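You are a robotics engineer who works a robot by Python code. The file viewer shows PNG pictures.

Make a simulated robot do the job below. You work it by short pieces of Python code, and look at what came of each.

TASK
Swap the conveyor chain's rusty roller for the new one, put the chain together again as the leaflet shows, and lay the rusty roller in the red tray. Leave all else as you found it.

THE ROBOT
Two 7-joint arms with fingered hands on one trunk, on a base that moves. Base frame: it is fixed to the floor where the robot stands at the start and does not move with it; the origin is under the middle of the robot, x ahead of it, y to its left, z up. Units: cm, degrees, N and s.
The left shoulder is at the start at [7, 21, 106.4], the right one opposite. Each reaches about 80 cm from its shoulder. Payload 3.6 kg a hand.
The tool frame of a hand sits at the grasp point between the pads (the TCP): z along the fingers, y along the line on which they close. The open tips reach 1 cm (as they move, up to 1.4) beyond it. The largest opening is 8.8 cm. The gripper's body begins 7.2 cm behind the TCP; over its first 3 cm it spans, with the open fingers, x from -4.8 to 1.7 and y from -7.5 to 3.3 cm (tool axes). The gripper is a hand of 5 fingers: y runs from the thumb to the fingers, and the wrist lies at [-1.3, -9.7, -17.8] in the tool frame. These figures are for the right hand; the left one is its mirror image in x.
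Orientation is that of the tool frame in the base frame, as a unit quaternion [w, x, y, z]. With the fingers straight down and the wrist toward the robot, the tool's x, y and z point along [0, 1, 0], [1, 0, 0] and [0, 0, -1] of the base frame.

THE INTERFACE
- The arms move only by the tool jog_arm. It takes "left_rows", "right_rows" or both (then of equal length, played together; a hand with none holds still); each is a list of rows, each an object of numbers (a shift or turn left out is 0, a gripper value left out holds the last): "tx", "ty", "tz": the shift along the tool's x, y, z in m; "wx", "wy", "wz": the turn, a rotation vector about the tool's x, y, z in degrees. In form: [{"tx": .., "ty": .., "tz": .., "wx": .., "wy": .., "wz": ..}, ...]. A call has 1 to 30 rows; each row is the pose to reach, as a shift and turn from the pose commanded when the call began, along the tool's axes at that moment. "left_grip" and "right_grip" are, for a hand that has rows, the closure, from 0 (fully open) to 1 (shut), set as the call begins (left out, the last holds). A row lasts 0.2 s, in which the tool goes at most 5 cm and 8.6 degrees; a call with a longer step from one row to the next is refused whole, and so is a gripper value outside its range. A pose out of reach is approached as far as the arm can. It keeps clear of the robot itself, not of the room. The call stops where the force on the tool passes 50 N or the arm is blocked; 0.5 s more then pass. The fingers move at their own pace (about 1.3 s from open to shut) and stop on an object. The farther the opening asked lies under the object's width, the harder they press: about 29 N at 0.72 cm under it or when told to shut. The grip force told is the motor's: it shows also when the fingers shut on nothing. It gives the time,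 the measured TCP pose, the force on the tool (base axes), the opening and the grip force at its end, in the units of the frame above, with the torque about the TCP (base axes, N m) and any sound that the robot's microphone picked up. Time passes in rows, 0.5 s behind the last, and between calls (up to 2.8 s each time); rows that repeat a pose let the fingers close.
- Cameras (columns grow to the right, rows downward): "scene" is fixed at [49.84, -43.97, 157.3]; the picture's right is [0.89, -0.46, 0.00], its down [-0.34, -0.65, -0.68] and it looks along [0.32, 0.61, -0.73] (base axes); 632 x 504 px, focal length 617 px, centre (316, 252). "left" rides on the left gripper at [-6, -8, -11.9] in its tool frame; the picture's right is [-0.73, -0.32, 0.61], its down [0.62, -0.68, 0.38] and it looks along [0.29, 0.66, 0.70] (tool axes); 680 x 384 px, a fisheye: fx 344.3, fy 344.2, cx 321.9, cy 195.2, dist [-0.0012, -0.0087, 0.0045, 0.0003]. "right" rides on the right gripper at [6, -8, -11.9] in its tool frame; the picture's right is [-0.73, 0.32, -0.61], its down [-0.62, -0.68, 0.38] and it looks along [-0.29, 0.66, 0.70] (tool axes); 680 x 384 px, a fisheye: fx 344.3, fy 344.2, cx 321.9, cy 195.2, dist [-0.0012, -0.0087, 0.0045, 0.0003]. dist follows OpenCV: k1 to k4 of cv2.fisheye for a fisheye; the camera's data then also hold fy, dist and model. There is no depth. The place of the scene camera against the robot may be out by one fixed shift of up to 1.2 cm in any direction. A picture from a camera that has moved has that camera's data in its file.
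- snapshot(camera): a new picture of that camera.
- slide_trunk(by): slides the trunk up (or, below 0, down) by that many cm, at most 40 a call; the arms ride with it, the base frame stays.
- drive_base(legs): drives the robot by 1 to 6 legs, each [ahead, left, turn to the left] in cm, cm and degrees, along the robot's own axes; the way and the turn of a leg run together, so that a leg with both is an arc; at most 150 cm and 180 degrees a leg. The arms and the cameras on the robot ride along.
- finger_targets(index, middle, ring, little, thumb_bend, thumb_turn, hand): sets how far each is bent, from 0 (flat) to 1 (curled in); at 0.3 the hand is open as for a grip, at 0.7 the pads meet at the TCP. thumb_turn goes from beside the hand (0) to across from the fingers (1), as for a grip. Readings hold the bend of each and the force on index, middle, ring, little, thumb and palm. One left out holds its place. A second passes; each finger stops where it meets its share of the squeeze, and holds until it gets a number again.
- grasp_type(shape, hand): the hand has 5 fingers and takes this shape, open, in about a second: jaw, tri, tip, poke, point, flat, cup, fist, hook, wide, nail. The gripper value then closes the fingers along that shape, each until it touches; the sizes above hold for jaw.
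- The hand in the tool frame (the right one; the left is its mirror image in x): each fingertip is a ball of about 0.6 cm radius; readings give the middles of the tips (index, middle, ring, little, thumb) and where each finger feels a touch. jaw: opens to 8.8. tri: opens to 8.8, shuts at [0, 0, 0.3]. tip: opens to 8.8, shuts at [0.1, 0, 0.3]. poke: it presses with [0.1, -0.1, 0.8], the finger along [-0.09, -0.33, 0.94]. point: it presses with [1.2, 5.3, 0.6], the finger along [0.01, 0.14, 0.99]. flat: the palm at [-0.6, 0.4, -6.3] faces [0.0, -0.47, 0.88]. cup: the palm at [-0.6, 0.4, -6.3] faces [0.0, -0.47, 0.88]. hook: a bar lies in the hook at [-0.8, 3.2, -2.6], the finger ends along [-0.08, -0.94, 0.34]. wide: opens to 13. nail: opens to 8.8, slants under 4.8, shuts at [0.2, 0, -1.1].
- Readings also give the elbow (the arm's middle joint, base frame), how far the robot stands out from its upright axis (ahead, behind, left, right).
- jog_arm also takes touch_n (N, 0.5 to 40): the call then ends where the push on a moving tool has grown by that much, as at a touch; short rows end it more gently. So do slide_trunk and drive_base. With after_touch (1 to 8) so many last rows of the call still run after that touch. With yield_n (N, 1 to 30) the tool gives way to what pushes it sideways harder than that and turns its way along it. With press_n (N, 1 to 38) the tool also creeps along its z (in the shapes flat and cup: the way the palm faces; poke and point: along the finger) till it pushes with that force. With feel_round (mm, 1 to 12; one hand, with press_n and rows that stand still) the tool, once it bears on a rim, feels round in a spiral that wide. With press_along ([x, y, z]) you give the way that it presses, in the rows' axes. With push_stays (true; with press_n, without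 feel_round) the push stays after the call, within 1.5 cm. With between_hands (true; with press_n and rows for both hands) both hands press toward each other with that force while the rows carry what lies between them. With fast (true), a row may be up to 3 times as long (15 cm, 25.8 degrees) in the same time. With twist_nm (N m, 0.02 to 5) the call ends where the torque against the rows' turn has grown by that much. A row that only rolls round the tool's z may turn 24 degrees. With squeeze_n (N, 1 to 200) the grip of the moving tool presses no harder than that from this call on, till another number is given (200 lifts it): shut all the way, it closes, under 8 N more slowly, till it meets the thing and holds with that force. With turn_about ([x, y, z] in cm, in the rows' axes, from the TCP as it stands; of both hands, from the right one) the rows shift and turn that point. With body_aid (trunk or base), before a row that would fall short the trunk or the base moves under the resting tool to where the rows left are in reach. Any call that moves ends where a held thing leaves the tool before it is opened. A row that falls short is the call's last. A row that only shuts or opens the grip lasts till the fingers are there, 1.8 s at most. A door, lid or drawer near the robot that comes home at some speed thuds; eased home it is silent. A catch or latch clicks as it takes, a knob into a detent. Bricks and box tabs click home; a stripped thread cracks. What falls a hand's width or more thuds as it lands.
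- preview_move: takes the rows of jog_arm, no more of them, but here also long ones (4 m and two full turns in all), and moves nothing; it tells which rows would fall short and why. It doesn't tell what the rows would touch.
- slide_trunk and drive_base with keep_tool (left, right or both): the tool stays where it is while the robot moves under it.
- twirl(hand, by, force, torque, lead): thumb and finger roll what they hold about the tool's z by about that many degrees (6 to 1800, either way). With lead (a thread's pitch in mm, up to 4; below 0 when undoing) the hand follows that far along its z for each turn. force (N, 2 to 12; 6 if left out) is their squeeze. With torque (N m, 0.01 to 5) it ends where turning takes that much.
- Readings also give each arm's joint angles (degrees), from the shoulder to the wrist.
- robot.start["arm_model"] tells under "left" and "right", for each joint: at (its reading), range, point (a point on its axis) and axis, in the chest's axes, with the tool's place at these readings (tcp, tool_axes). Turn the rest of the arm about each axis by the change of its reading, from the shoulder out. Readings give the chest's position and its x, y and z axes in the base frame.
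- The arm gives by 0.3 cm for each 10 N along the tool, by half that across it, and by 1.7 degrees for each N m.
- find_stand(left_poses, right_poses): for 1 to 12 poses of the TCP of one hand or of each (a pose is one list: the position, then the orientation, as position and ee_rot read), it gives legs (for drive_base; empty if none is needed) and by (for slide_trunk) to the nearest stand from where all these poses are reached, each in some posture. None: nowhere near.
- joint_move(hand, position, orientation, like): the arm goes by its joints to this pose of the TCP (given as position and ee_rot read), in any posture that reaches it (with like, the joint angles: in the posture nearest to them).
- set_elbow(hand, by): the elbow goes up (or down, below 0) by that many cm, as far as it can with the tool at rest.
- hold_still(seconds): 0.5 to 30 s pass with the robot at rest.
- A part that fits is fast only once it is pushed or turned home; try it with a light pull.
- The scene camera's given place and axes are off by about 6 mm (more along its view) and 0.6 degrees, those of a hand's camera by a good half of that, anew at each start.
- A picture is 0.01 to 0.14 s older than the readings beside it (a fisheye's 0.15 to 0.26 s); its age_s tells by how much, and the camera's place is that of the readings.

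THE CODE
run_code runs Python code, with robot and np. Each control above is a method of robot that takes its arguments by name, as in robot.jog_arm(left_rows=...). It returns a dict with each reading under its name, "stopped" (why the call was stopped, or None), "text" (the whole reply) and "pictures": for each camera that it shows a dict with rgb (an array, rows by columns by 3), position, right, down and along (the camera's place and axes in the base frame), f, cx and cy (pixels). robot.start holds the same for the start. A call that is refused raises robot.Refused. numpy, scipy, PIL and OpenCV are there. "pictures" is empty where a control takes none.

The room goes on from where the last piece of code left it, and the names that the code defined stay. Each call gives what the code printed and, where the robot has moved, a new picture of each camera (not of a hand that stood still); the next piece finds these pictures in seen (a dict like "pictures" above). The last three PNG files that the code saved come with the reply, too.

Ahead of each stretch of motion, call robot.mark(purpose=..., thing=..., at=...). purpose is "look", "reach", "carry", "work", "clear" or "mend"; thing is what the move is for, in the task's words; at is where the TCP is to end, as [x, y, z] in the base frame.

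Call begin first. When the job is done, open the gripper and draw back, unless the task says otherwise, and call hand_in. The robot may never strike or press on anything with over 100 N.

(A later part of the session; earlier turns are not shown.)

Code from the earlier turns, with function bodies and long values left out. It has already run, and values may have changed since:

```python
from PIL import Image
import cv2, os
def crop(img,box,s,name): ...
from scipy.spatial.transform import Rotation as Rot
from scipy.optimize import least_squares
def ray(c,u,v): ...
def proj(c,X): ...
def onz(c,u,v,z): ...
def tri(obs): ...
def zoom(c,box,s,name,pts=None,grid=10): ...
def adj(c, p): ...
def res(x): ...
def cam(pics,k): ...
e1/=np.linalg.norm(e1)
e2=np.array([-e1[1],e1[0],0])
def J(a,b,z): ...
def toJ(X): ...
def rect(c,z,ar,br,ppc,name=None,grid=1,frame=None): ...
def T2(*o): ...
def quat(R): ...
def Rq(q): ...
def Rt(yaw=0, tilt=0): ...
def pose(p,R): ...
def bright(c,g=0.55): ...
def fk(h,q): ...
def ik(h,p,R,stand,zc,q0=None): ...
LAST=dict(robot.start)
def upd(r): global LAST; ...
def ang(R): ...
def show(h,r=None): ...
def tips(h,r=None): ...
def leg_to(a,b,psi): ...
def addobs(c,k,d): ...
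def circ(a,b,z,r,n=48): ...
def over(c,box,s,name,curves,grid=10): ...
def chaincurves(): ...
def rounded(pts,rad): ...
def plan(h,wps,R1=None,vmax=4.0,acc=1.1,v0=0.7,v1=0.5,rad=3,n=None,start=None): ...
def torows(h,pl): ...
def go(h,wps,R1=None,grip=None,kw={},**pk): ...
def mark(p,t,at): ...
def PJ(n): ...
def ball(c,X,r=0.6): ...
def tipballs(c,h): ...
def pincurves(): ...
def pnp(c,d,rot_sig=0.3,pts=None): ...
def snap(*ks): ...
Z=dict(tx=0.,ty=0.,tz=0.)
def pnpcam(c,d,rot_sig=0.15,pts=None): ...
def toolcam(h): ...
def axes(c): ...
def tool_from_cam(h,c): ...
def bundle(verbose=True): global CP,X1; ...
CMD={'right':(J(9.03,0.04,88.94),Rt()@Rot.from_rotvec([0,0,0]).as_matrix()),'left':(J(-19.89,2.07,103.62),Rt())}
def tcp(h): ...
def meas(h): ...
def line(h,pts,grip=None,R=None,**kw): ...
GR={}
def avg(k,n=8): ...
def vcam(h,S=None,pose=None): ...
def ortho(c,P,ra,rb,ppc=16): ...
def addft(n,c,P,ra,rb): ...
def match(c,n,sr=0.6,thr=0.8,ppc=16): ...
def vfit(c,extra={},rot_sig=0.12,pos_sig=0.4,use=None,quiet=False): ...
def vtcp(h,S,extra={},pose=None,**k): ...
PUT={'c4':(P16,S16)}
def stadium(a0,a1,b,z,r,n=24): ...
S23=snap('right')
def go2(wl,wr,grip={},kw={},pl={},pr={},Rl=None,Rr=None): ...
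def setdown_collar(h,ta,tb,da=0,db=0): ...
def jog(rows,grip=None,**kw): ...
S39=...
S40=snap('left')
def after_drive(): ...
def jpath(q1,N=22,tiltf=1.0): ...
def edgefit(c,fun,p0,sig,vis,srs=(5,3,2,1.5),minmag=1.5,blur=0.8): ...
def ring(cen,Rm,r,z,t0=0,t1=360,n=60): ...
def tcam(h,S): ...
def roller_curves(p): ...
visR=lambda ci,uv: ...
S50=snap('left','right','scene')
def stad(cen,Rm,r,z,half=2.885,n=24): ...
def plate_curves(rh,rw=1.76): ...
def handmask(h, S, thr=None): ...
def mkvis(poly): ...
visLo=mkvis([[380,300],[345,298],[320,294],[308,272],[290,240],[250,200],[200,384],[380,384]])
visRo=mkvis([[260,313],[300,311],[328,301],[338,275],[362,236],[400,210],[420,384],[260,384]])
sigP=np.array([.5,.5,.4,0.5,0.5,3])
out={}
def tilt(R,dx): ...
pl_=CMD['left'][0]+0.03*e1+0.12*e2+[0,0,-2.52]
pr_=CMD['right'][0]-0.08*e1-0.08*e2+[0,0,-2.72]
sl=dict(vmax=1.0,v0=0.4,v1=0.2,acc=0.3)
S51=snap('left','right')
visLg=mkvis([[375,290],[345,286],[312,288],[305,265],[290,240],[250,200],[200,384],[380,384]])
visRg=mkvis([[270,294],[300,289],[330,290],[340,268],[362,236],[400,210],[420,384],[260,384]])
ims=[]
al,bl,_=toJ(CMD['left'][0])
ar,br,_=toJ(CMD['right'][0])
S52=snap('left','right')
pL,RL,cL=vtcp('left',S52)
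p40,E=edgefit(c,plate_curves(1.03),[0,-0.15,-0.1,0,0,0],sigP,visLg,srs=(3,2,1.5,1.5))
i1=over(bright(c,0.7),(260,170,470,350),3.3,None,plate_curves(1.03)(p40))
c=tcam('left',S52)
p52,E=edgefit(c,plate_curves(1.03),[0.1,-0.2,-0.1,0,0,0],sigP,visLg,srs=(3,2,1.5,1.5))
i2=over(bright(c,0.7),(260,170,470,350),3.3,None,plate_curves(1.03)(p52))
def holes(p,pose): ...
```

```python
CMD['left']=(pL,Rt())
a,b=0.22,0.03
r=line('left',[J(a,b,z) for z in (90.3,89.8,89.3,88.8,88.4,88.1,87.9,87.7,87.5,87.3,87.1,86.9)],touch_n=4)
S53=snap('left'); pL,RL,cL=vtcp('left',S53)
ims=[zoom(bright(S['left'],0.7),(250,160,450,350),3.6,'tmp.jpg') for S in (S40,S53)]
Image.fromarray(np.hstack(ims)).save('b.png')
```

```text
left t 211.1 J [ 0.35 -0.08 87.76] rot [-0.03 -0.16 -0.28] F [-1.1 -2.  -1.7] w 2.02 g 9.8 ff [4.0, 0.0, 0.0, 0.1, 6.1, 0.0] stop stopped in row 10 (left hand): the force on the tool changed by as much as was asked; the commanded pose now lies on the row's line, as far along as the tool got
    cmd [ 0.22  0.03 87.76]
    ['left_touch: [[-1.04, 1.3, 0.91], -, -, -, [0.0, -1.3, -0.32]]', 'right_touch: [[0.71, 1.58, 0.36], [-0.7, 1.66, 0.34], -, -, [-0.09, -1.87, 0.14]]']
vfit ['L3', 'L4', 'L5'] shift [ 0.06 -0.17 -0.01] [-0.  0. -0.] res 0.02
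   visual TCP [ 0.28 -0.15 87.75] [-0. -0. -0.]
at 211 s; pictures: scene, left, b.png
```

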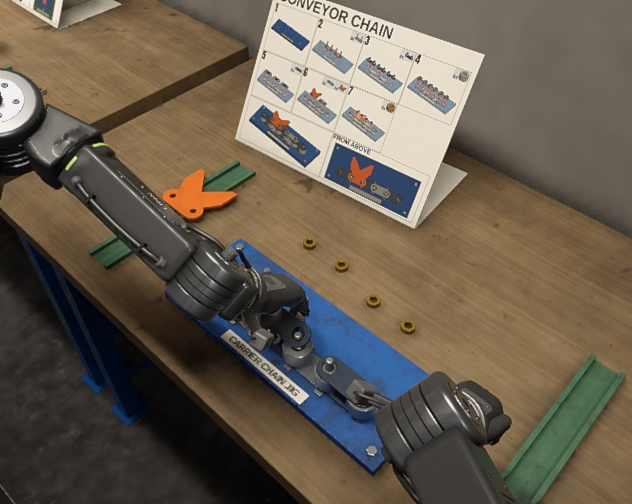

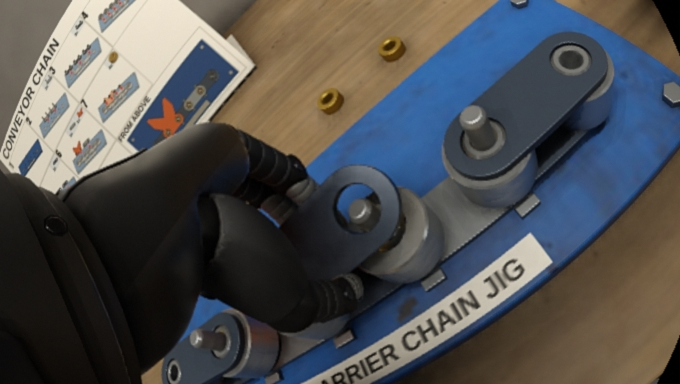

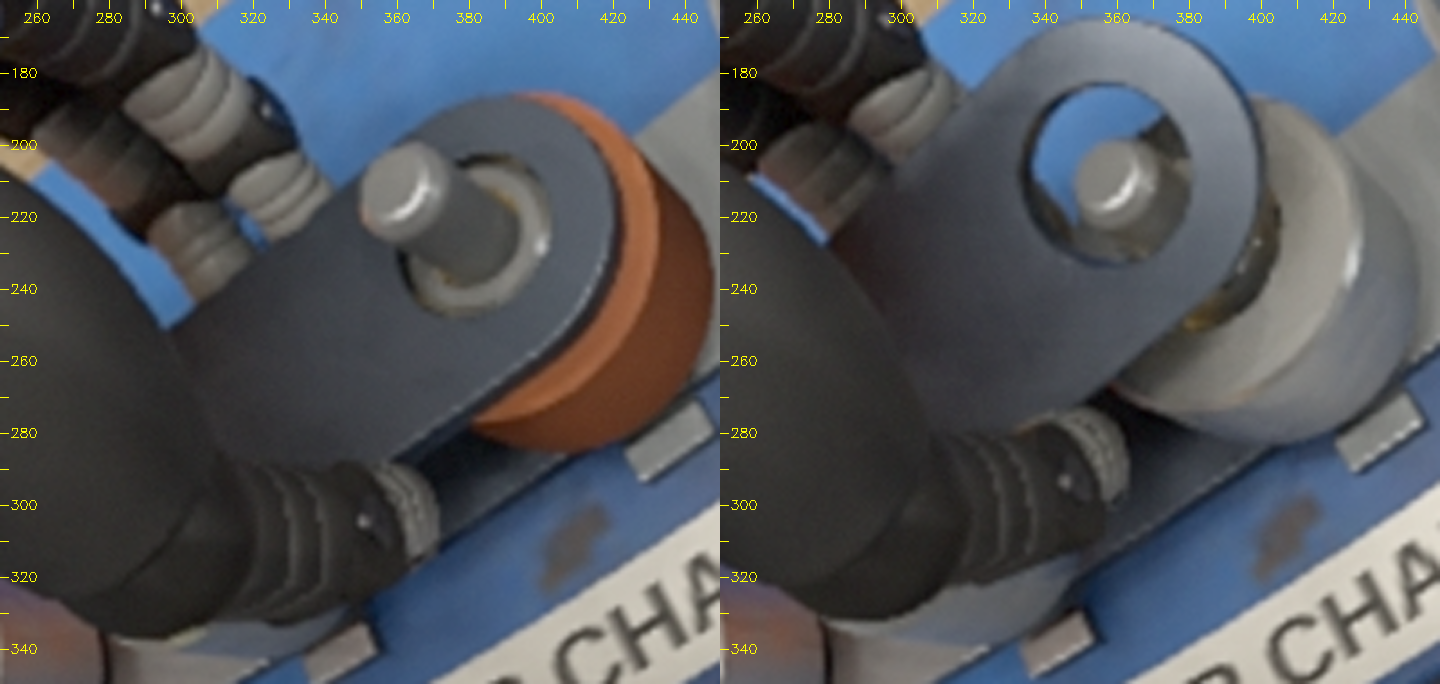

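```python
print(LAST['left_fingertips'],tips('left')[[0,1,4]])
r=upd(robot.hold_still(seconds=0.5)); show('left'); print(LAST['left_fingertips'],[l for l in r['text'].split('\n') if 'touch' in l])
S54=snap('left'); S54['scene']=avg('scene',6); pL,RL,cL=vtcp('left',S54)
c=tcam('left',S54)
vis2=mkvis([[375,276],[345,274],[310,278],[300,255],[280,228],[250,200],[200,384],[380,384]])
best=None
for init in ([0,0,-1.3,-20,0,0],[0.2,0.2,-1.0,-20,-5,0],[0,-0.2,-1.5,-15,-8,0]):
    print(proj(c,np.array(init[:3])+Rot.from_rotvec(init[3:],degrees=True).apply([-2.885,0,0])))
def hf(p):
    Rm=Rot.from_rotvec(p[3:6],degrees=True).as_matrix()
    return Rm,p[:3]
pts_h=np.array([[333.5,207],[357,182.5],[380.5,209],[360,233.5],[341,190],[373,190]]); pts_o=np.array([[355,165],[400,210],[385,176],[327,179],[297,209],[392,240],[360,267]])
def rr(p):
    cur=plate_curves(1.0,1.72)(p); cur[0]=stad(p[:3],hf(p)[0],1.72,0,n=200); cur[2]=ring(p[:3]+hf(p)[0]@[-2.885,0,0],hf(p)[0],1.0,0,n=300)
    U=proj(c,cur[0]);H=proj(c,cur[2])
    return np.r_[[np.linalg.norm(H-q,axis=1).min() for q in pts_h],[np.linalg.norm(U-q,axis=1).min() for q in pts_o]]
s=least_squares(rr,[0,0,-1.3,-20,0,0]); print(s.x,s.cost)
p54,E=edgefit(c,plate_curves(1.0,1.72),s.x,np.array([.5,.5,.5,10,10,5]),vis2,srs=(2,1.5,1.5))
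print(holes(p54,(pL,RL)))
over(bright(c,0.7),(250,140,450,340),6,'a.png',plate_curves(1.0,1.72)(p54))
zoom(bright(S54['scene'],0.7),(235,275,335,375),11,'b.png');
```

```text
[[-0.64, 1.48, 0.24], [0.77, 0.98, 0.03], [2.14, -0.44, -5.53], [3.06, -0.52, -5.83], [-0.02, -1.58, 0.16]] [[ 1.003  1.401 87.521]
 [-0.41   0.908 87.727]
 [ 0.367 -1.656 87.601]]
left t 211.6 J [ 0.3  -0.08 87.76] rot [-0.03 -0.16 -0.19] F [-1.7 -2.7 -2. ] w 1.82 g 10.2 ff [5.9, 0.0, 0.1, 0.0, 7.3, 0.0] stop None
[[-0.71, 1.33, 0.32], [0.82, 0.72, 0.0], [2.14, -0.44, -5.53], [3.06, -0.52, -5.83], [-0.02, -1.58, 0.16]] ['left_touch: [[-1.12, 1.26, 0.91], -, -, -, [-0.04, -1.29, -0.31]]', 'right_touch: [[0.73, 1.58, 0.37], [-0.8, 1.58, 0.31], -, -, [-0.15, -1.89, 0.23]]']
vfit ['L3', 'L4', 'L5'] shift [ 0.06 -0.18  0.02] [-0.    0.    0.01] res 0.04
   visual TCP [ 0.28 -0.15 87.78] [-0.   -0.    0.01]
[364.02  209.936]
[359.184 210.861]
[358.053 209.597]
[ -0.02   -0.019  -1.302 -31.418 -12.773   0.693] 4.79161667041394
edgefit n 67 med 0.25 p [  0.11   0.    -1.42 -34.14  -8.17  -0.45]
[[-2.686 -0.047 88.812]
 [ 3.027 -0.241 89.598]]
at 212 s; pictures: scene, a.png, b.png
```

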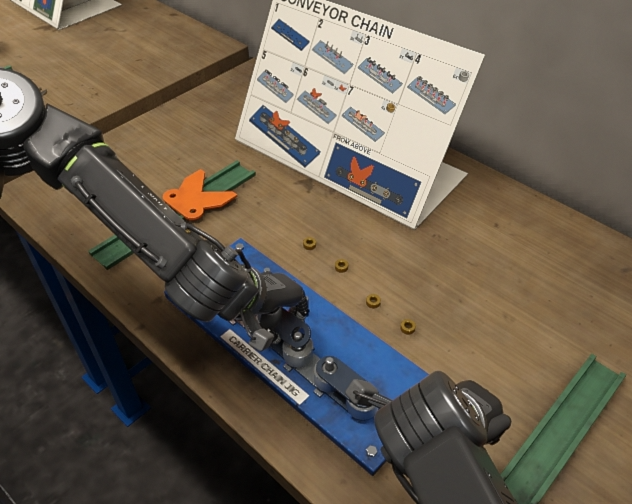

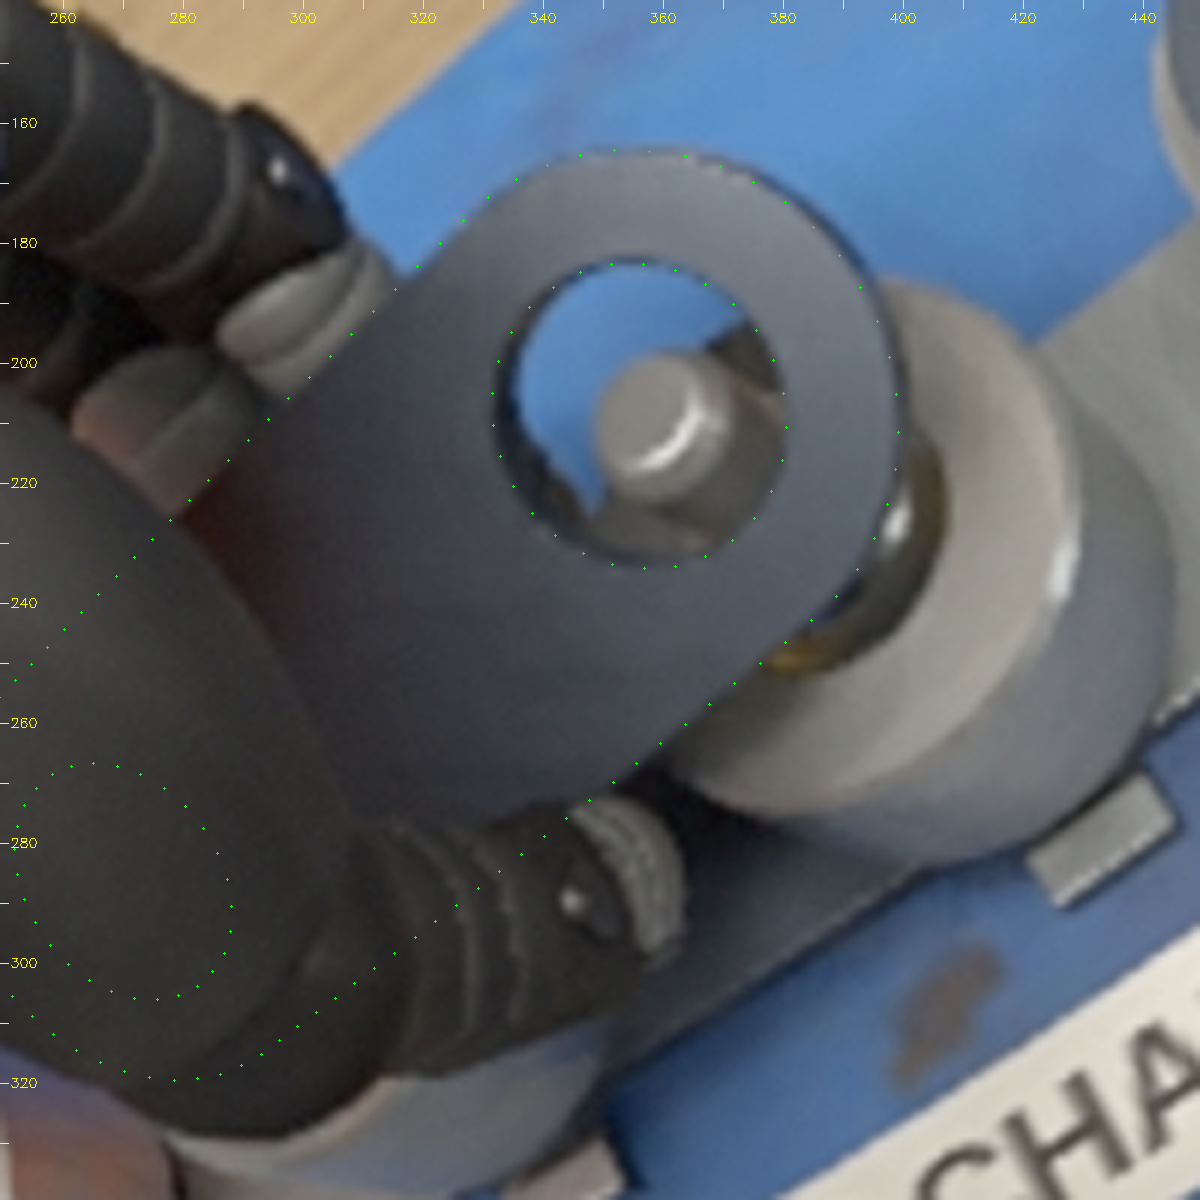

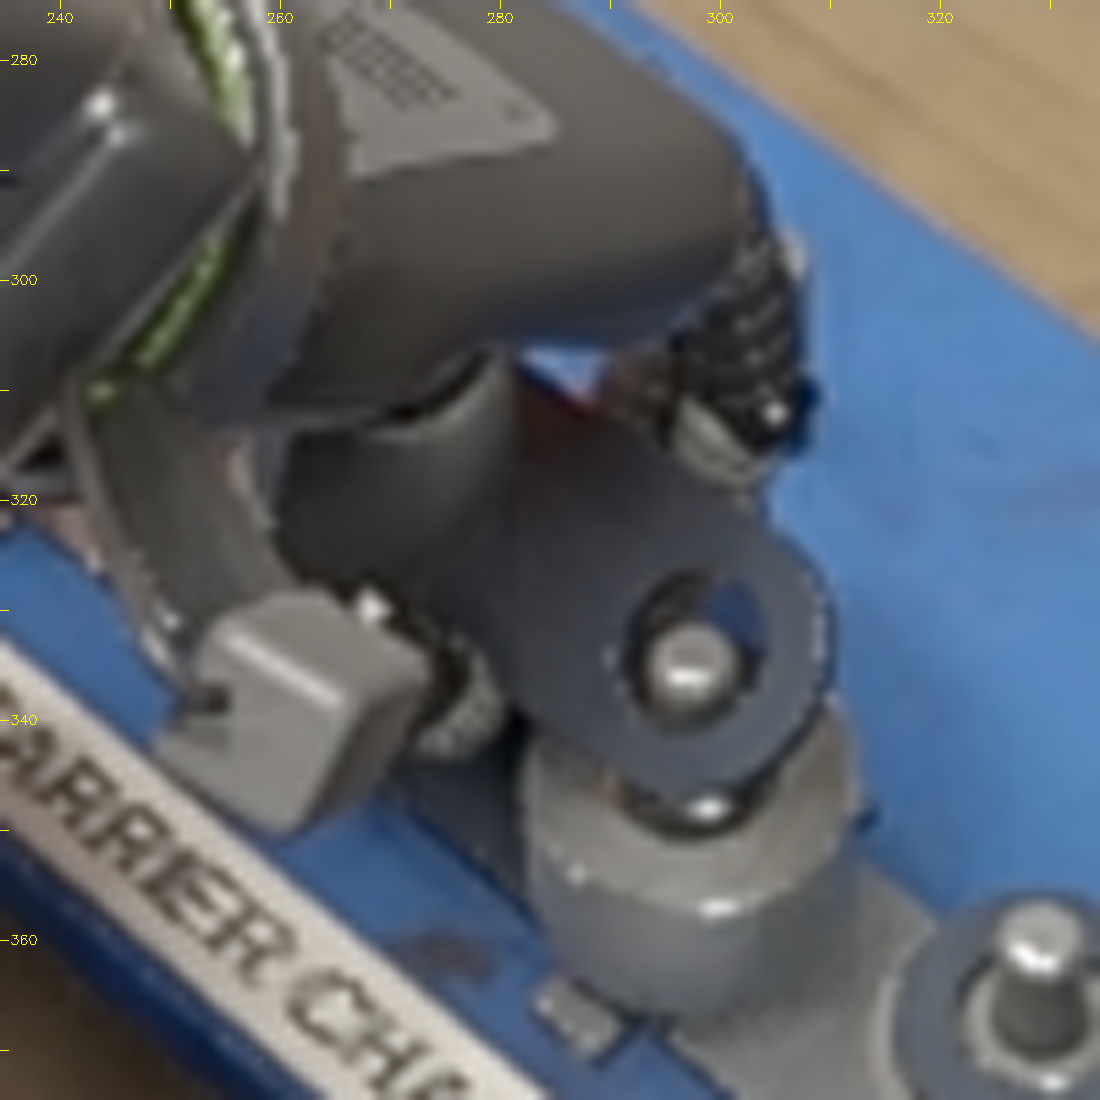

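```python
mark('mend','middle inner plate',CMD['left'][0])
r=jog({'left':[Z]*3},{'left':0.42})
S55=snap('left'); S55['scene']=avg('scene',4); pL,RL,cL=vtcp('left',S55)
zoom(bright(S55['left'],0.7),(250,140,450,340),6,'a.png')
zoom(bright(S55['scene'],0.7),(235,275,335,375),9,'b.png');
```

```text
left t 213.4 J [ 0.37 -0.11 87.79] rot [-0.09 -0.07 -0.19] F [-0.4 -0.4  0.6] w 5.05 g 0.1 ff [0.0, 0.0, 0.1, 0.0, 0.0, 0.1] stop None
    cmd [ 0.22  0.03 87.76]
    ['right_touch: [[0.77, 1.61, 0.34], [-0.7, 1.52, 0.35], -, -, [0.04, -1.89, 0.28]]']
vfit ['L3', 'L4', 'L5'] shift [ 0.1  -0.19  0.07] [-0.    0.    0.01] res 0.05
   visual TCP [ 0.32 -0.16 87.83] [-0.   -0.    0.01]
at 213 s; pictures: scene, left, a.png, b.png
```

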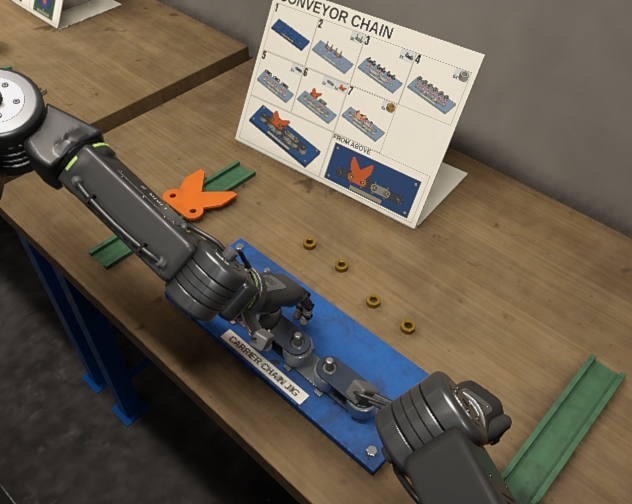

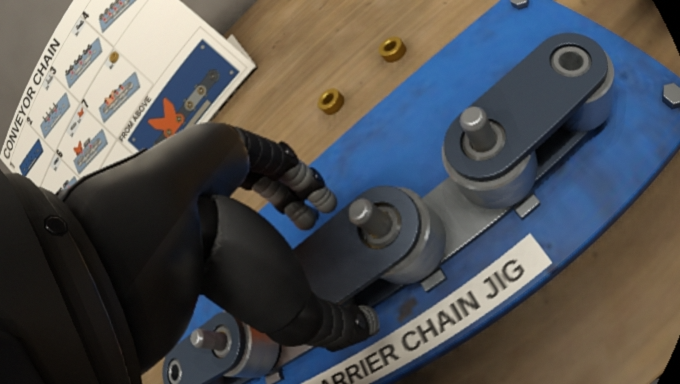

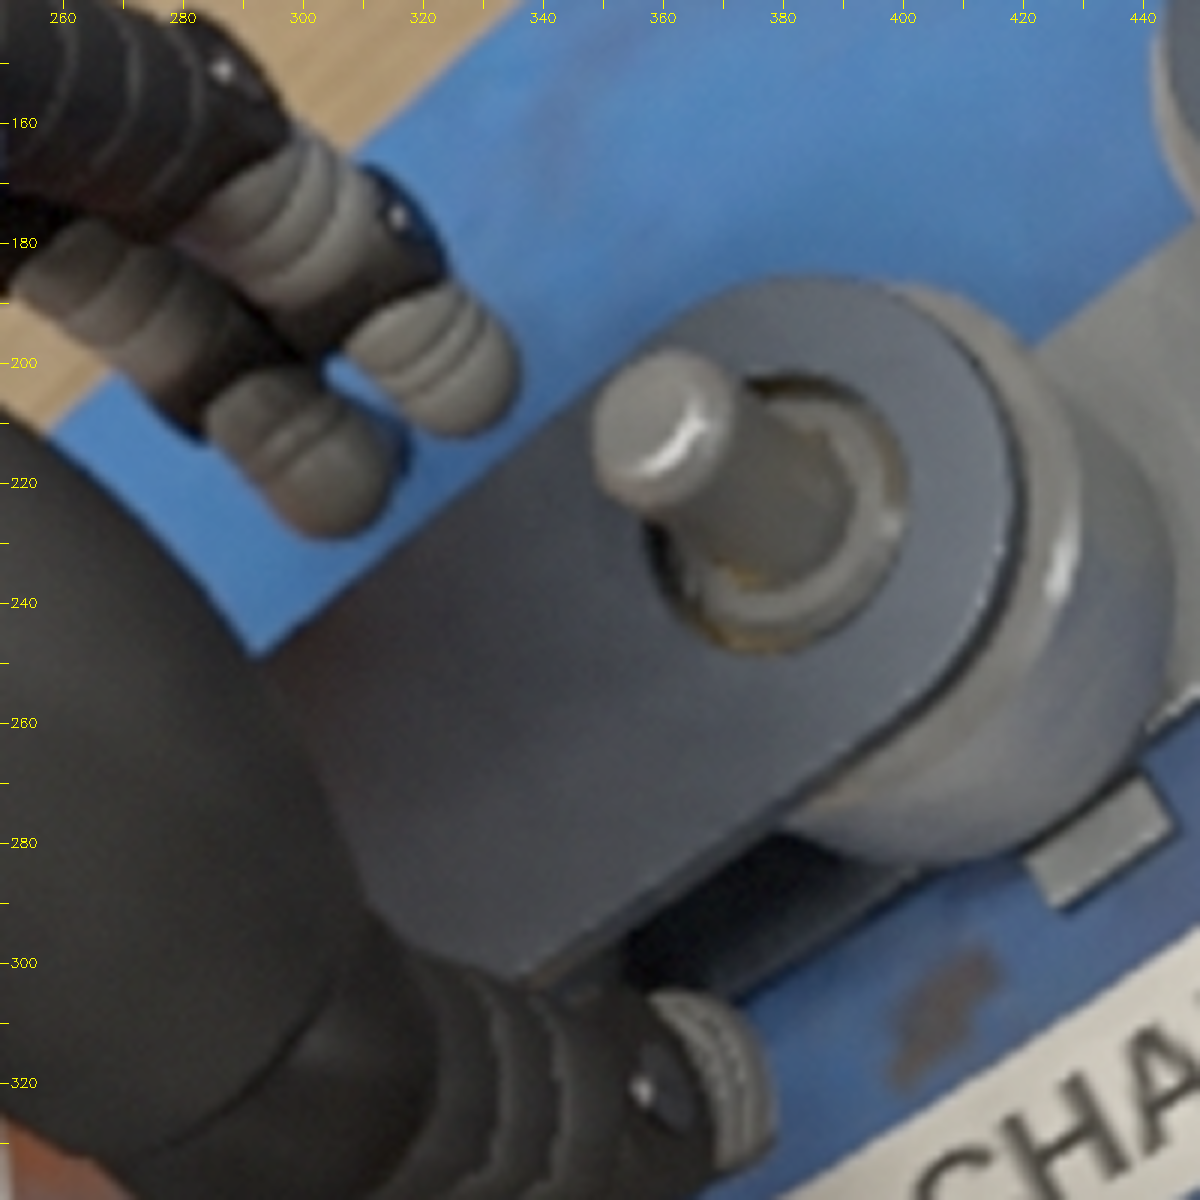

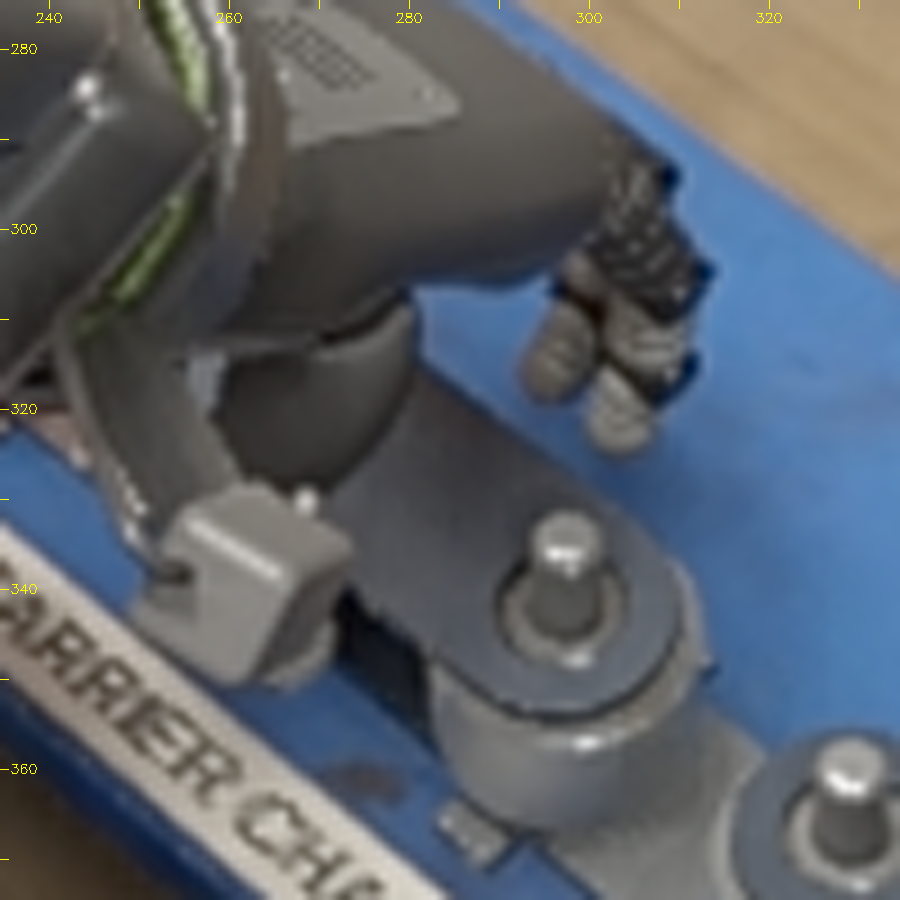

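```python
c=tcam('left',S55)
p55,E=edgefit(c,plate_curves(1.03),[0.1,-0.05,0.1,0,0,0],np.array([.5,.5,.4,3,3,3]),visLo,srs=(3,2,1.5,1.5))
print(p55,holes(p55,(pL,RL)))
p40b,E=edgefit(tcam('left',S40),plate_curves(1.03),[0,-0.15,-0.1,0,0,0],np.array([.5,.5,.4,3,3,3]),visLg,srs=(3,2,1.5,1.5)); print(holes(p40b,GR['dark']))
i1=rect(cL,87.38,(-4,7),(-3.5,3.5),70); i2=rect(vtcp('left',S39,pose=(J(0.07,-0.12,90.57),Rt()))[2],87.38,(-4,7),(-3.5,3.5),70)
Image.fromarray((255*(np.vstack([i1,i2])/255.)**0.7).astype(np.uint8)).save('a.png')
```

```text
edgefit n 80 med 0.18 p [ 0.09 -0.2  -0.17 -6.9  -0.37  0.76]
[ 0.088 -0.205 -0.165 -6.899 -0.368  0.764] [[-2.656 -0.322 87.981]
 [ 3.114 -0.4   88.013]]
edgefit n 66 med 0.21 p [-0.   -0.31 -0.21 -0.1  -0.29  0.56]
[[-2.698 -0.158 87.703]
 [ 3.071 -0.21  87.734]]
vfit ['L3', 'L4', 'L5'] shift [ 0.    0.   -0.01] [-0.01 -0.    0.03] res 0.15
   visual TCP [ 0.07 -0.12 90.56] [ 0.   -0.01  0.03]
at 213 s; pictures: a.png
```

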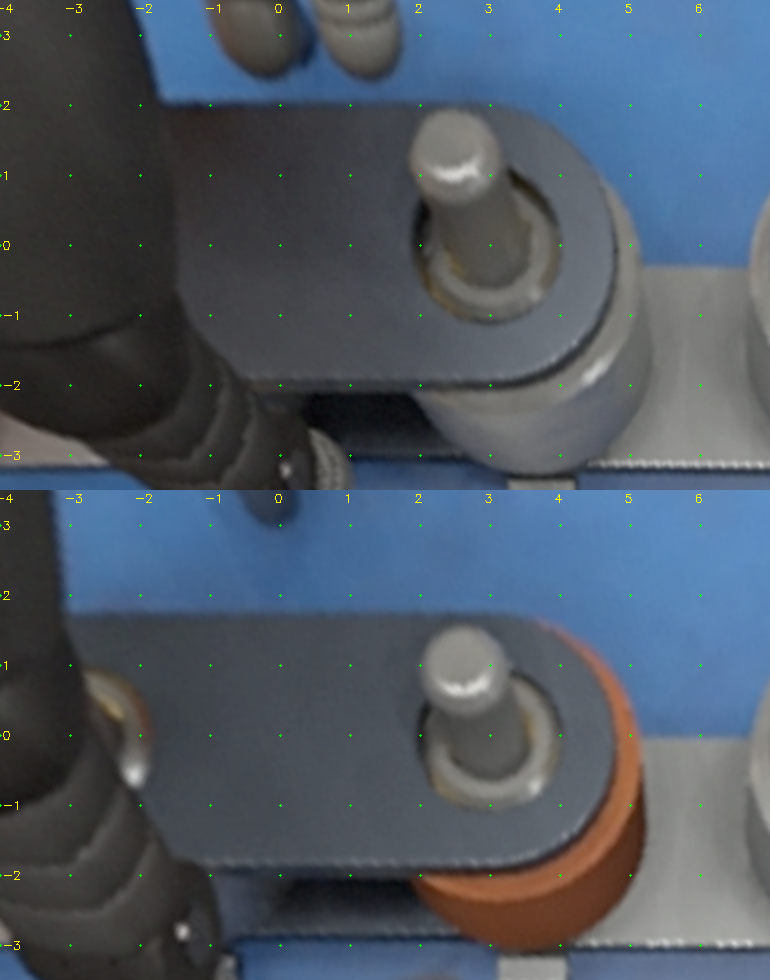

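```python
print(LAST['left_fingertips'])
CMD['left']=(pL,Rt())
mark('mend','middle inner plate',J(0.2,1.0,87.35))
r=line('left',[J(0.2,0.1,87.5),J(0.2,0.4,87.35)]+[J(0.2,b,87.35) for b in (0.6,0.72,0.84,0.94,1.04,1.12,1.2)],touch_n=2)
print(LAST['left_fingertips'])
S56=snap('left'); pL,RL,cL=vtcp('left',S56)
i1=rect(cL,87.38,(-4,7),(-3.5,3.5),70)
Image.fromarray((255*(np.vstack([i1,i2])/255.)**0.7).astype(np.uint8)).save('a.png')
```

```text
[[-0.72, 3.05, 0.3], [0.63, 3.27, 0.22], [2.07, -0.57, -4.68], [3.11, -0.66, -5.36], [0.01, -3.18, 0.19]]
left t 216.0 J [ 0.14  1.16 87.41] rot [ 0.    0.   -0.19] F [ 0.3 -2.2  0. ] w 5.09 g 0.1 ff [0.1, 0.0, 0.0, 0.1, 2.3, 0.0] stop stopped in row 9 (left hand): the force on the tool changed by as much as was asked; the commanded pose now lies on the row's line, as far along as the tool got
    cmd [ 0.2   1.16 87.35]
    ['left_touch: [-, -, -, -, [-0.01, -2.79, 0.14]]', 'right_touch: [[0.81, 1.62, 0.39], [-0.63, 1.67, 0.28], -, -, [0.02, -1.89, 0.29]]']
[[-0.72, 3.05, 0.3], [0.63, 3.27, 0.22], [2.07, -0.57, -4.68], [3.14, -0.68, -5.25], [-0.07, -3.35, 0.16]]
vfit ['L4', 'L5'] shift [-0.16  0.02  0.08] [0.   0.   0.01] res 0.05
   visual TCP [ 0.04  1.18 87.43] [0.   0.   0.01]
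at 216 s; pictures: scene, left, a.png
```

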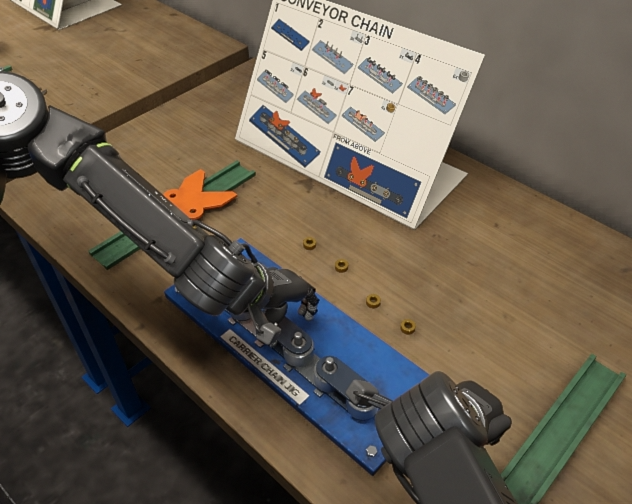

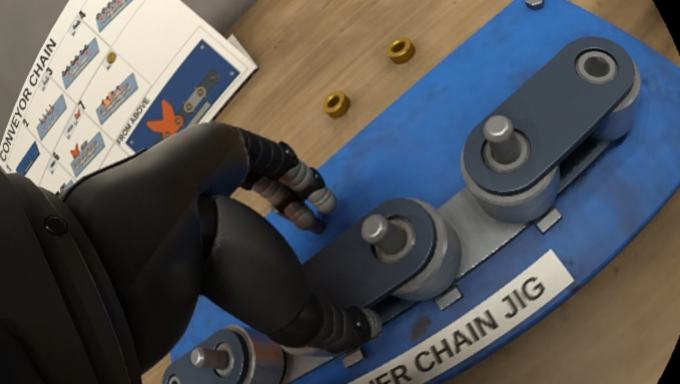

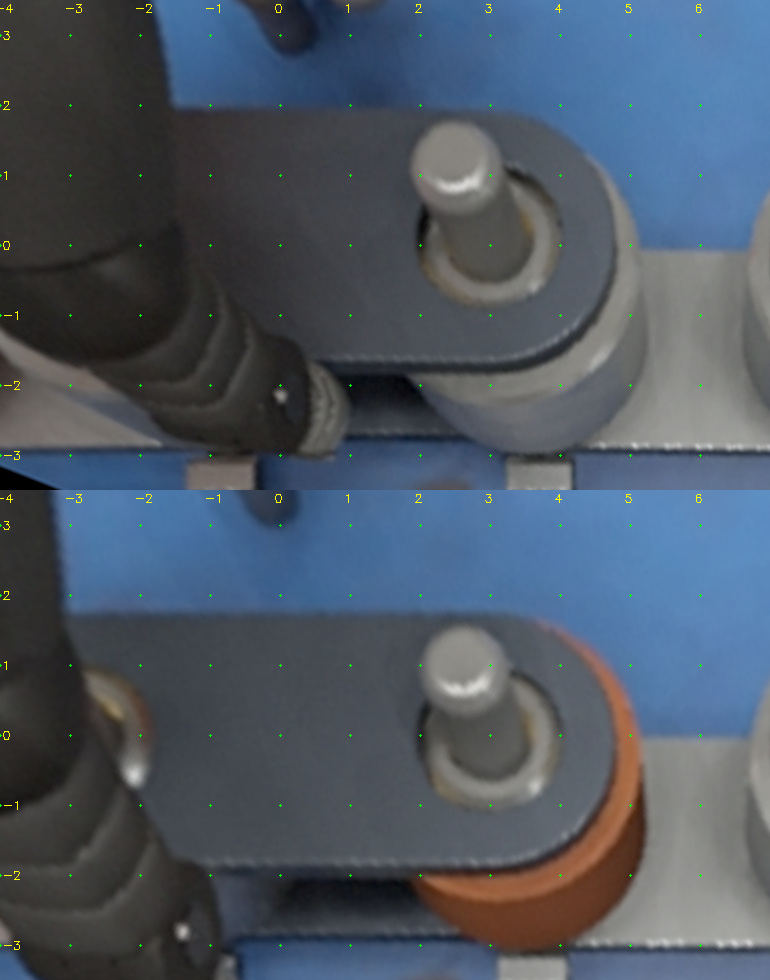

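```python
CMD['left']=(J(0.12,1.17,87.4),Rt())
mark('carry','grey outer plate',J(5.92,0.15,88.1))
pll=plan('left',[J(0.12,0.6,87.6),J(0.12,0.6,94.5),J(-34.6,11.1,93),J(-34.6,11.1,87.0)],rad=[0.3,(3.5,6),(6,5)],vmax=3.6,acc=0.55,v0=0.35)
n=len(pll); print(n)
plr=[CMD['right']]*7+plan('right',[J(5.92,0.15,93.3),J(5.92,0.15,90.5)],rad=(6,2.3),n=n-7,v1=0.35)
r=jog({'left':torows('left',pll),'right':torows('right',plr)})
r=upd(robot.hold_still(seconds=0.5))
S57=snap('left','right'); pR,RR,cR=vtcp('right',S57)
print('orig',toJ(GR['grey'][0]))
c=tcam('right',S23); p23,E=edgefit(c,plate_curves(0.6),[0,-0.15,0.1,0,0,0],sigP,visRg,srs=(3,2,1.5,1.5))
j1=over(bright(c,0.7),(190,165,370,325),3.8,None,plate_curves(0.6)(p23))
c=tcam('right',S57); p57,E=edgefit(c,plate_curves(0.6),[0,-0.3,0.1,0,0,0],sigP,visRg,srs=(3,2,1.5,1.5))
j2=over(bright(c,0.7),(190,165,370,325),3.8,None,plate_curves(0.6)(p57))
Image.fromarray(np.hstack([j1,j2])).save('a.png')
print(holes(p23,GR['grey'])); print(holes(p57,(pR,RR)))
over(bright(cR,0.7),(0,20,260,280),5,'b.png',[stadium(-2.73,3.03,-0.05,87.38,1.77),circ(-2.73,-0.05,89.34,0.38,12),circ(-8.51,-0.04,89.34,0.38,12)]);
```

```text
18
left t 220.9 J [-34.44  11.29  87.12] rot [-0.03 -0.16 -0.19] F [-0.  -0.1  0.2] w 5.03 g 0.1 ff [0.1, 0.1, 0.0, 0.0, 0.0, 0.1] stop None
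    cmd [-34.6  11.1  87. ]
right t 220.9 J [ 6.13 -0.1  90.39] rot [ 0.13 -0.19 -0.03] F [-1.3  0.3 -1.7] w 2.86 g 10.3 ff [4.9, 4.9, 0.0, 0.0, 9.8, 0.1] stop None
    cmd [ 5.92  0.15 90.5 ]
    ['right_touch: [[0.79, 1.67, 0.42], [-0.67, 1.63, 0.26], -, -, [0.02, -1.99, 0.24]]']
vfit ['L1', 'L2', 'L3', 'L4', 'L5'] shift [ 0.19 -0.08 -0.08] [-0.    0.   -0.02] res 0.07
   visual TCP [ 6.11  0.07 90.42] [-0.   -0.   -0.02]
orig [ 5.885  0.018 88.107]
edgefit n 78 med 0.16 p [ 0.05 -0.37 -0.19 -0.12 -0.05  0.77]
edgefit n 80 med 0.15 p [ 0.11 -0.43  0.09 -1.47 -0.03  0.58]
[[ 2.953 -0.311 88.293]
 [ 8.722 -0.385 88.299]]
[[ 3.114 -0.333 90.335]
 [ 8.884 -0.393 90.338]]
at 221 s; pictures: scene, right, left, a.png, b.png
```

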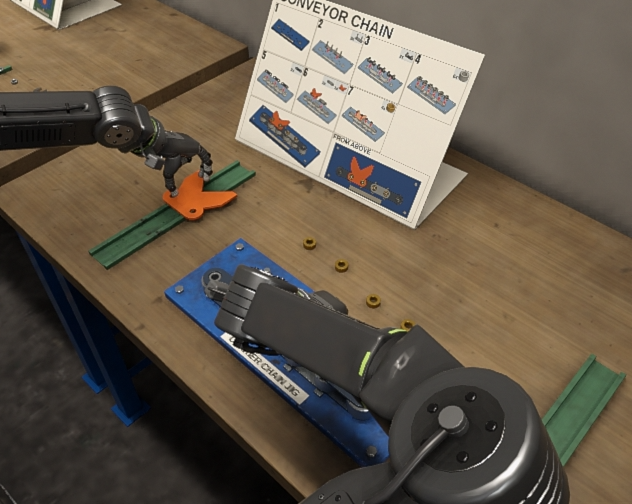

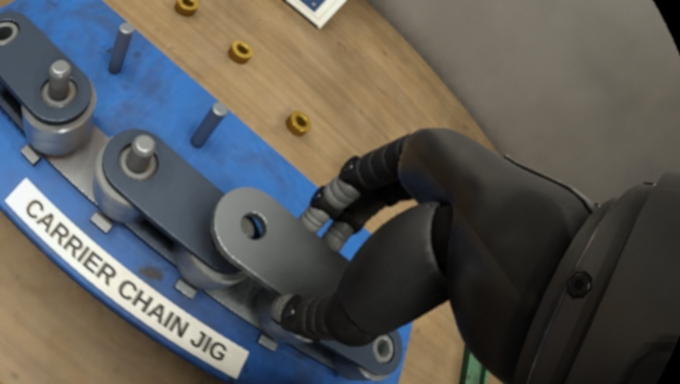

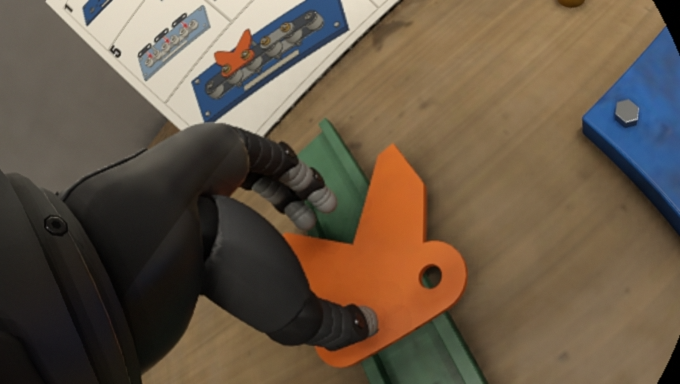

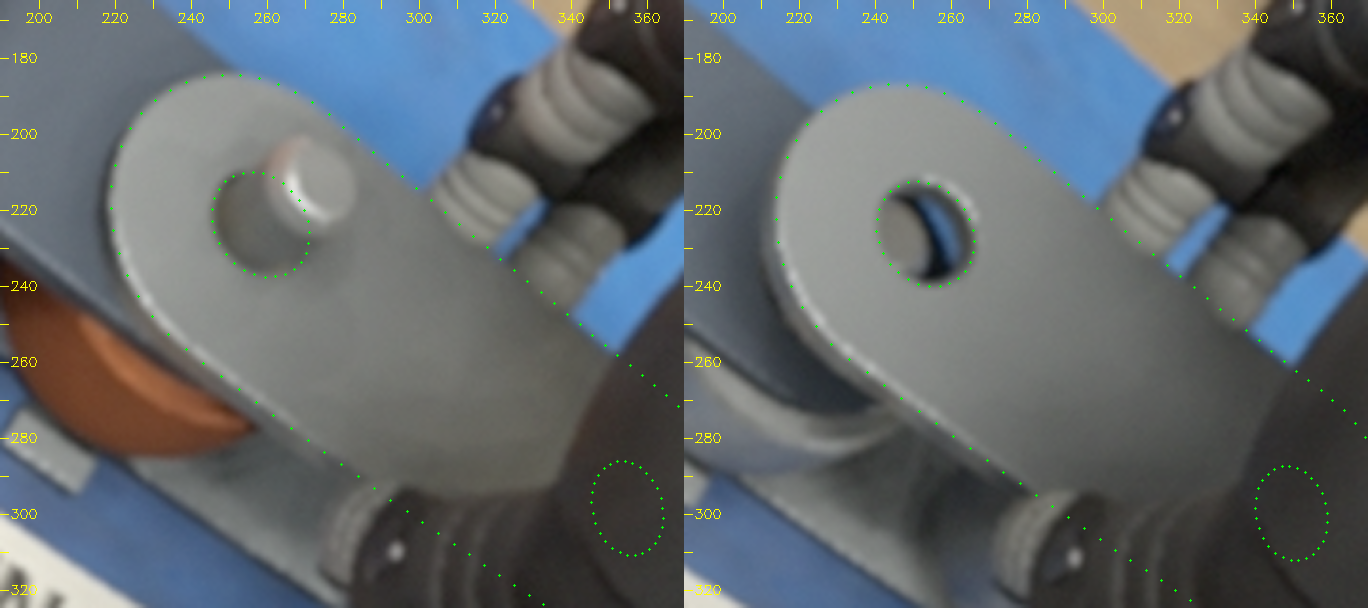

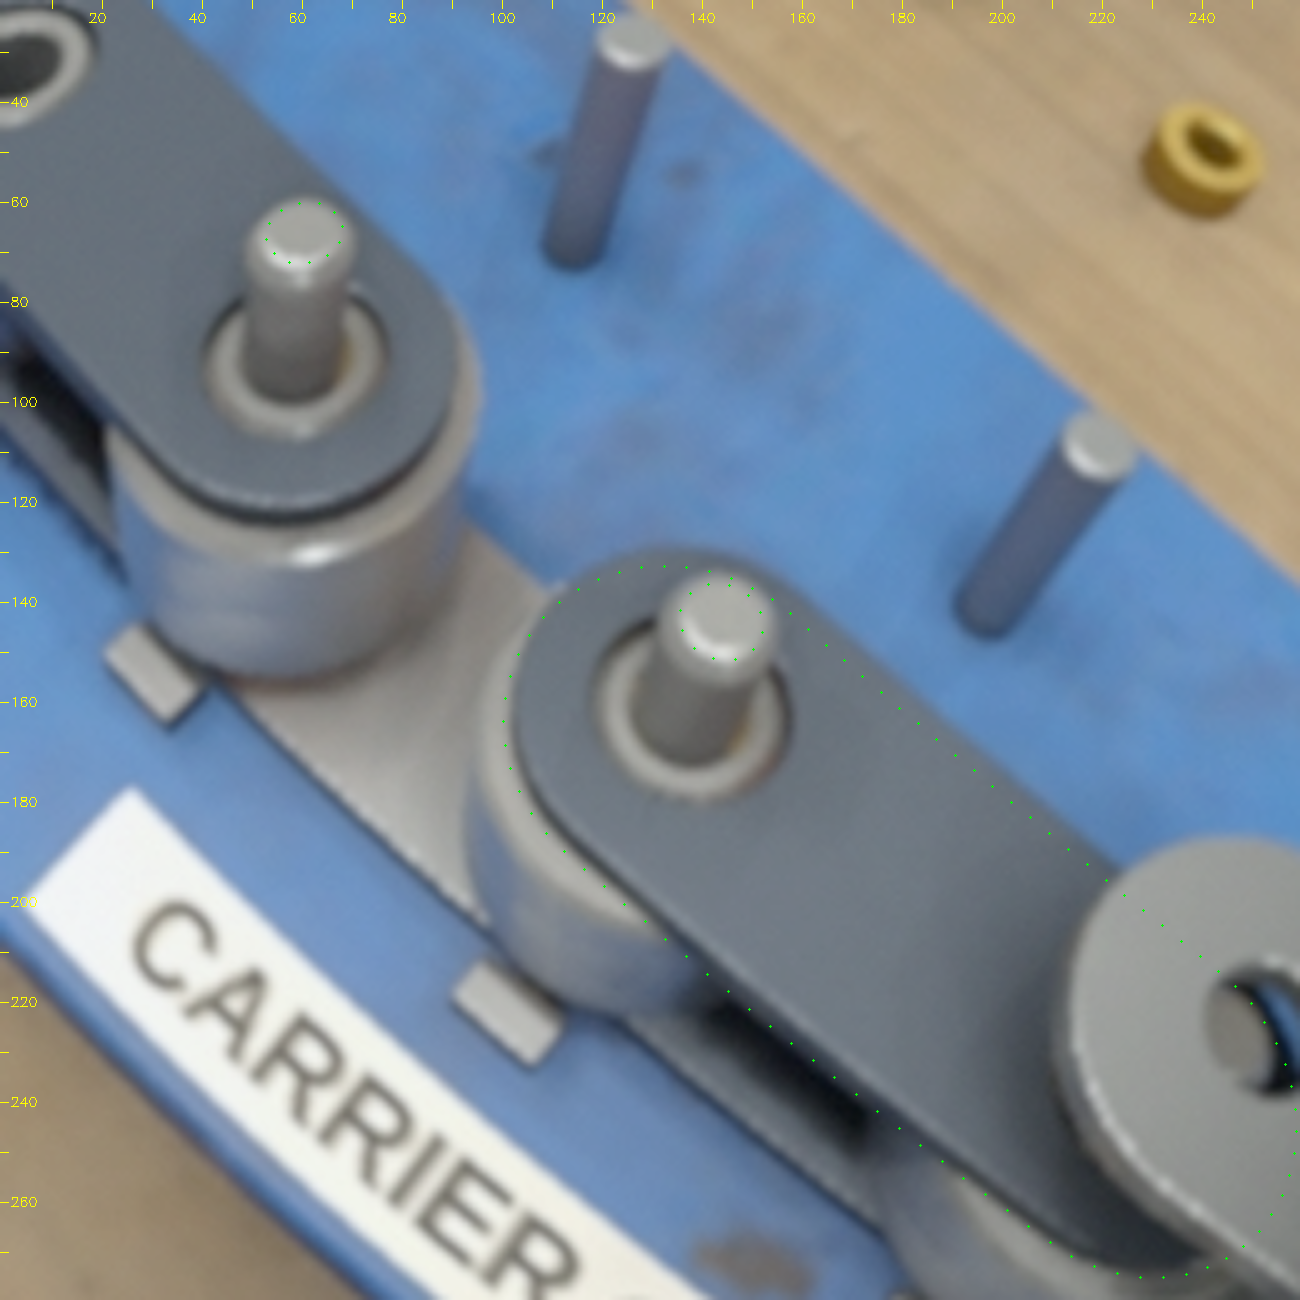

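```python
CMD['right']=(pR,Rt())
r=line('right',[J(5.97,0.18,90.32),J(5.97,0.18,90.22),J(5.97,0.18,90.22)])
S58=snap('right'); pR,RR,cR=vtcp('right',S58)
over(bright(cR,0.7),(215,190,295,260),12,'a.png',[circ(3.03,-0.06,89.34,0.38,24),circ(3.03,-0.06,89.2,0.52,24),circ(3.03,-0.06,pR[2]-0.27,0.6,36),circ(3.03,-0.06,pR[2]-0.72,0.6,36)]);
```

```text
right t 222.1 J [ 6.12  0.19 90.28] rot [ 0.13 -0.19 -0.03] F [-0.4 -0.6 -1.7] w 2.94 g 9.6 ff [4.7, 5.3, 0.1, 0.0, 10.1, 0.0] stop None
    cmd [ 5.97  0.18 90.22]
    ['right_touch: [[0.8, 1.62, 0.28], [-0.69, 1.65, 0.31], -, -, [0.07, -2.05, 0.25]]']
vfit ['L1', 'L2', 'L3', 'L4', 'L5'] shift [ 0.08 -0.02  0.2 ] [ 0.    0.   -0.03] res 0.08
   visual TCP [ 6.05  0.15 90.42] [ 0.    0.   -0.03]
at 222 s; pictures: scene, a.png
```

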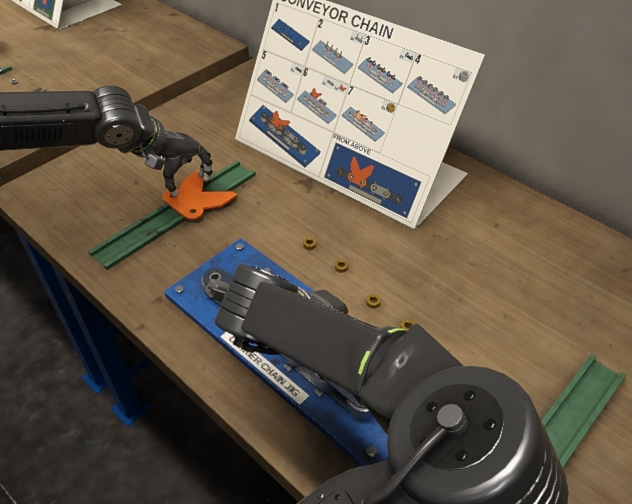

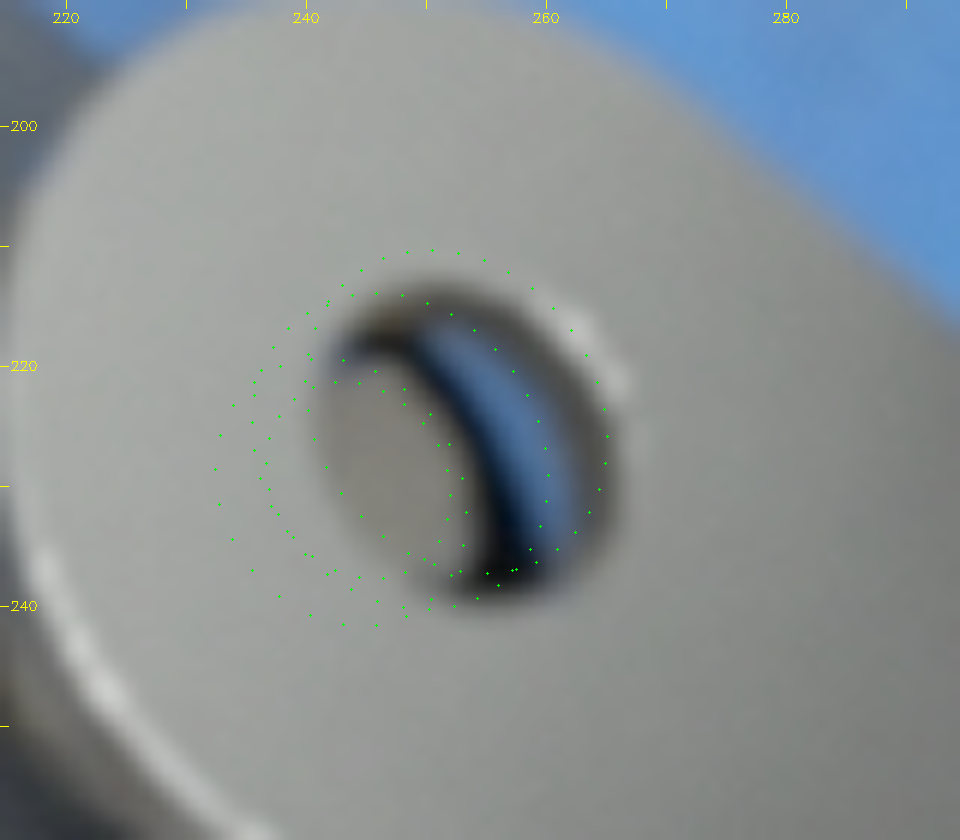

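```python
a,b=5.92,0.19
r=line('right',[J(a,b,z) for z in (90.1,90.0,89.9,89.8,89.7,89.55,89.35,89.1,88.85,88.6,88.45,88.3,88.18,88.06,87.94,87.82)],touch_n=2.2)
S59=snap('right'); pR,RR,cR=vtcp('right',S59)
ims=[zoom(bright(S['right'],0.8),(200,160,400,350),3.6,'tmp.jpg') for S in (S23,S59)]
Image.fromarray(np.hstack(ims)).save('b.png')
```

```text
right t 226.1 J [ 5.92  0.29 88.02] rot [ 0.13 -0.19 -0.03] F [-0.2  1.  -0.1] w 3.0 g 9.7 ff [4.8, 5.3, 0.0, 0.0, 10.3, 0.0] stop stopped in row 16 (right hand): the force on the tool changed by as much as was asked; the commanded pose now lies on the row's line, as far along as the tool got
    cmd [ 5.92  0.19 88.02]
    ['right_touch: [[0.8, 1.6, 0.38], [-0.85, 1.6, 0.2], -, -, [-0.1, -2.01, 0.19]]']
vfit ['L1', 'L2', 'L3', 'L4', 'L5'] shift [0.02 0.11 0.08] [ 0.   -0.   -0.02] res 0.1
   visual TCP [ 5.94  0.3  88.11] [ 0.    0.   -0.02]
at 226 s; pictures: scene, right, b.png
```

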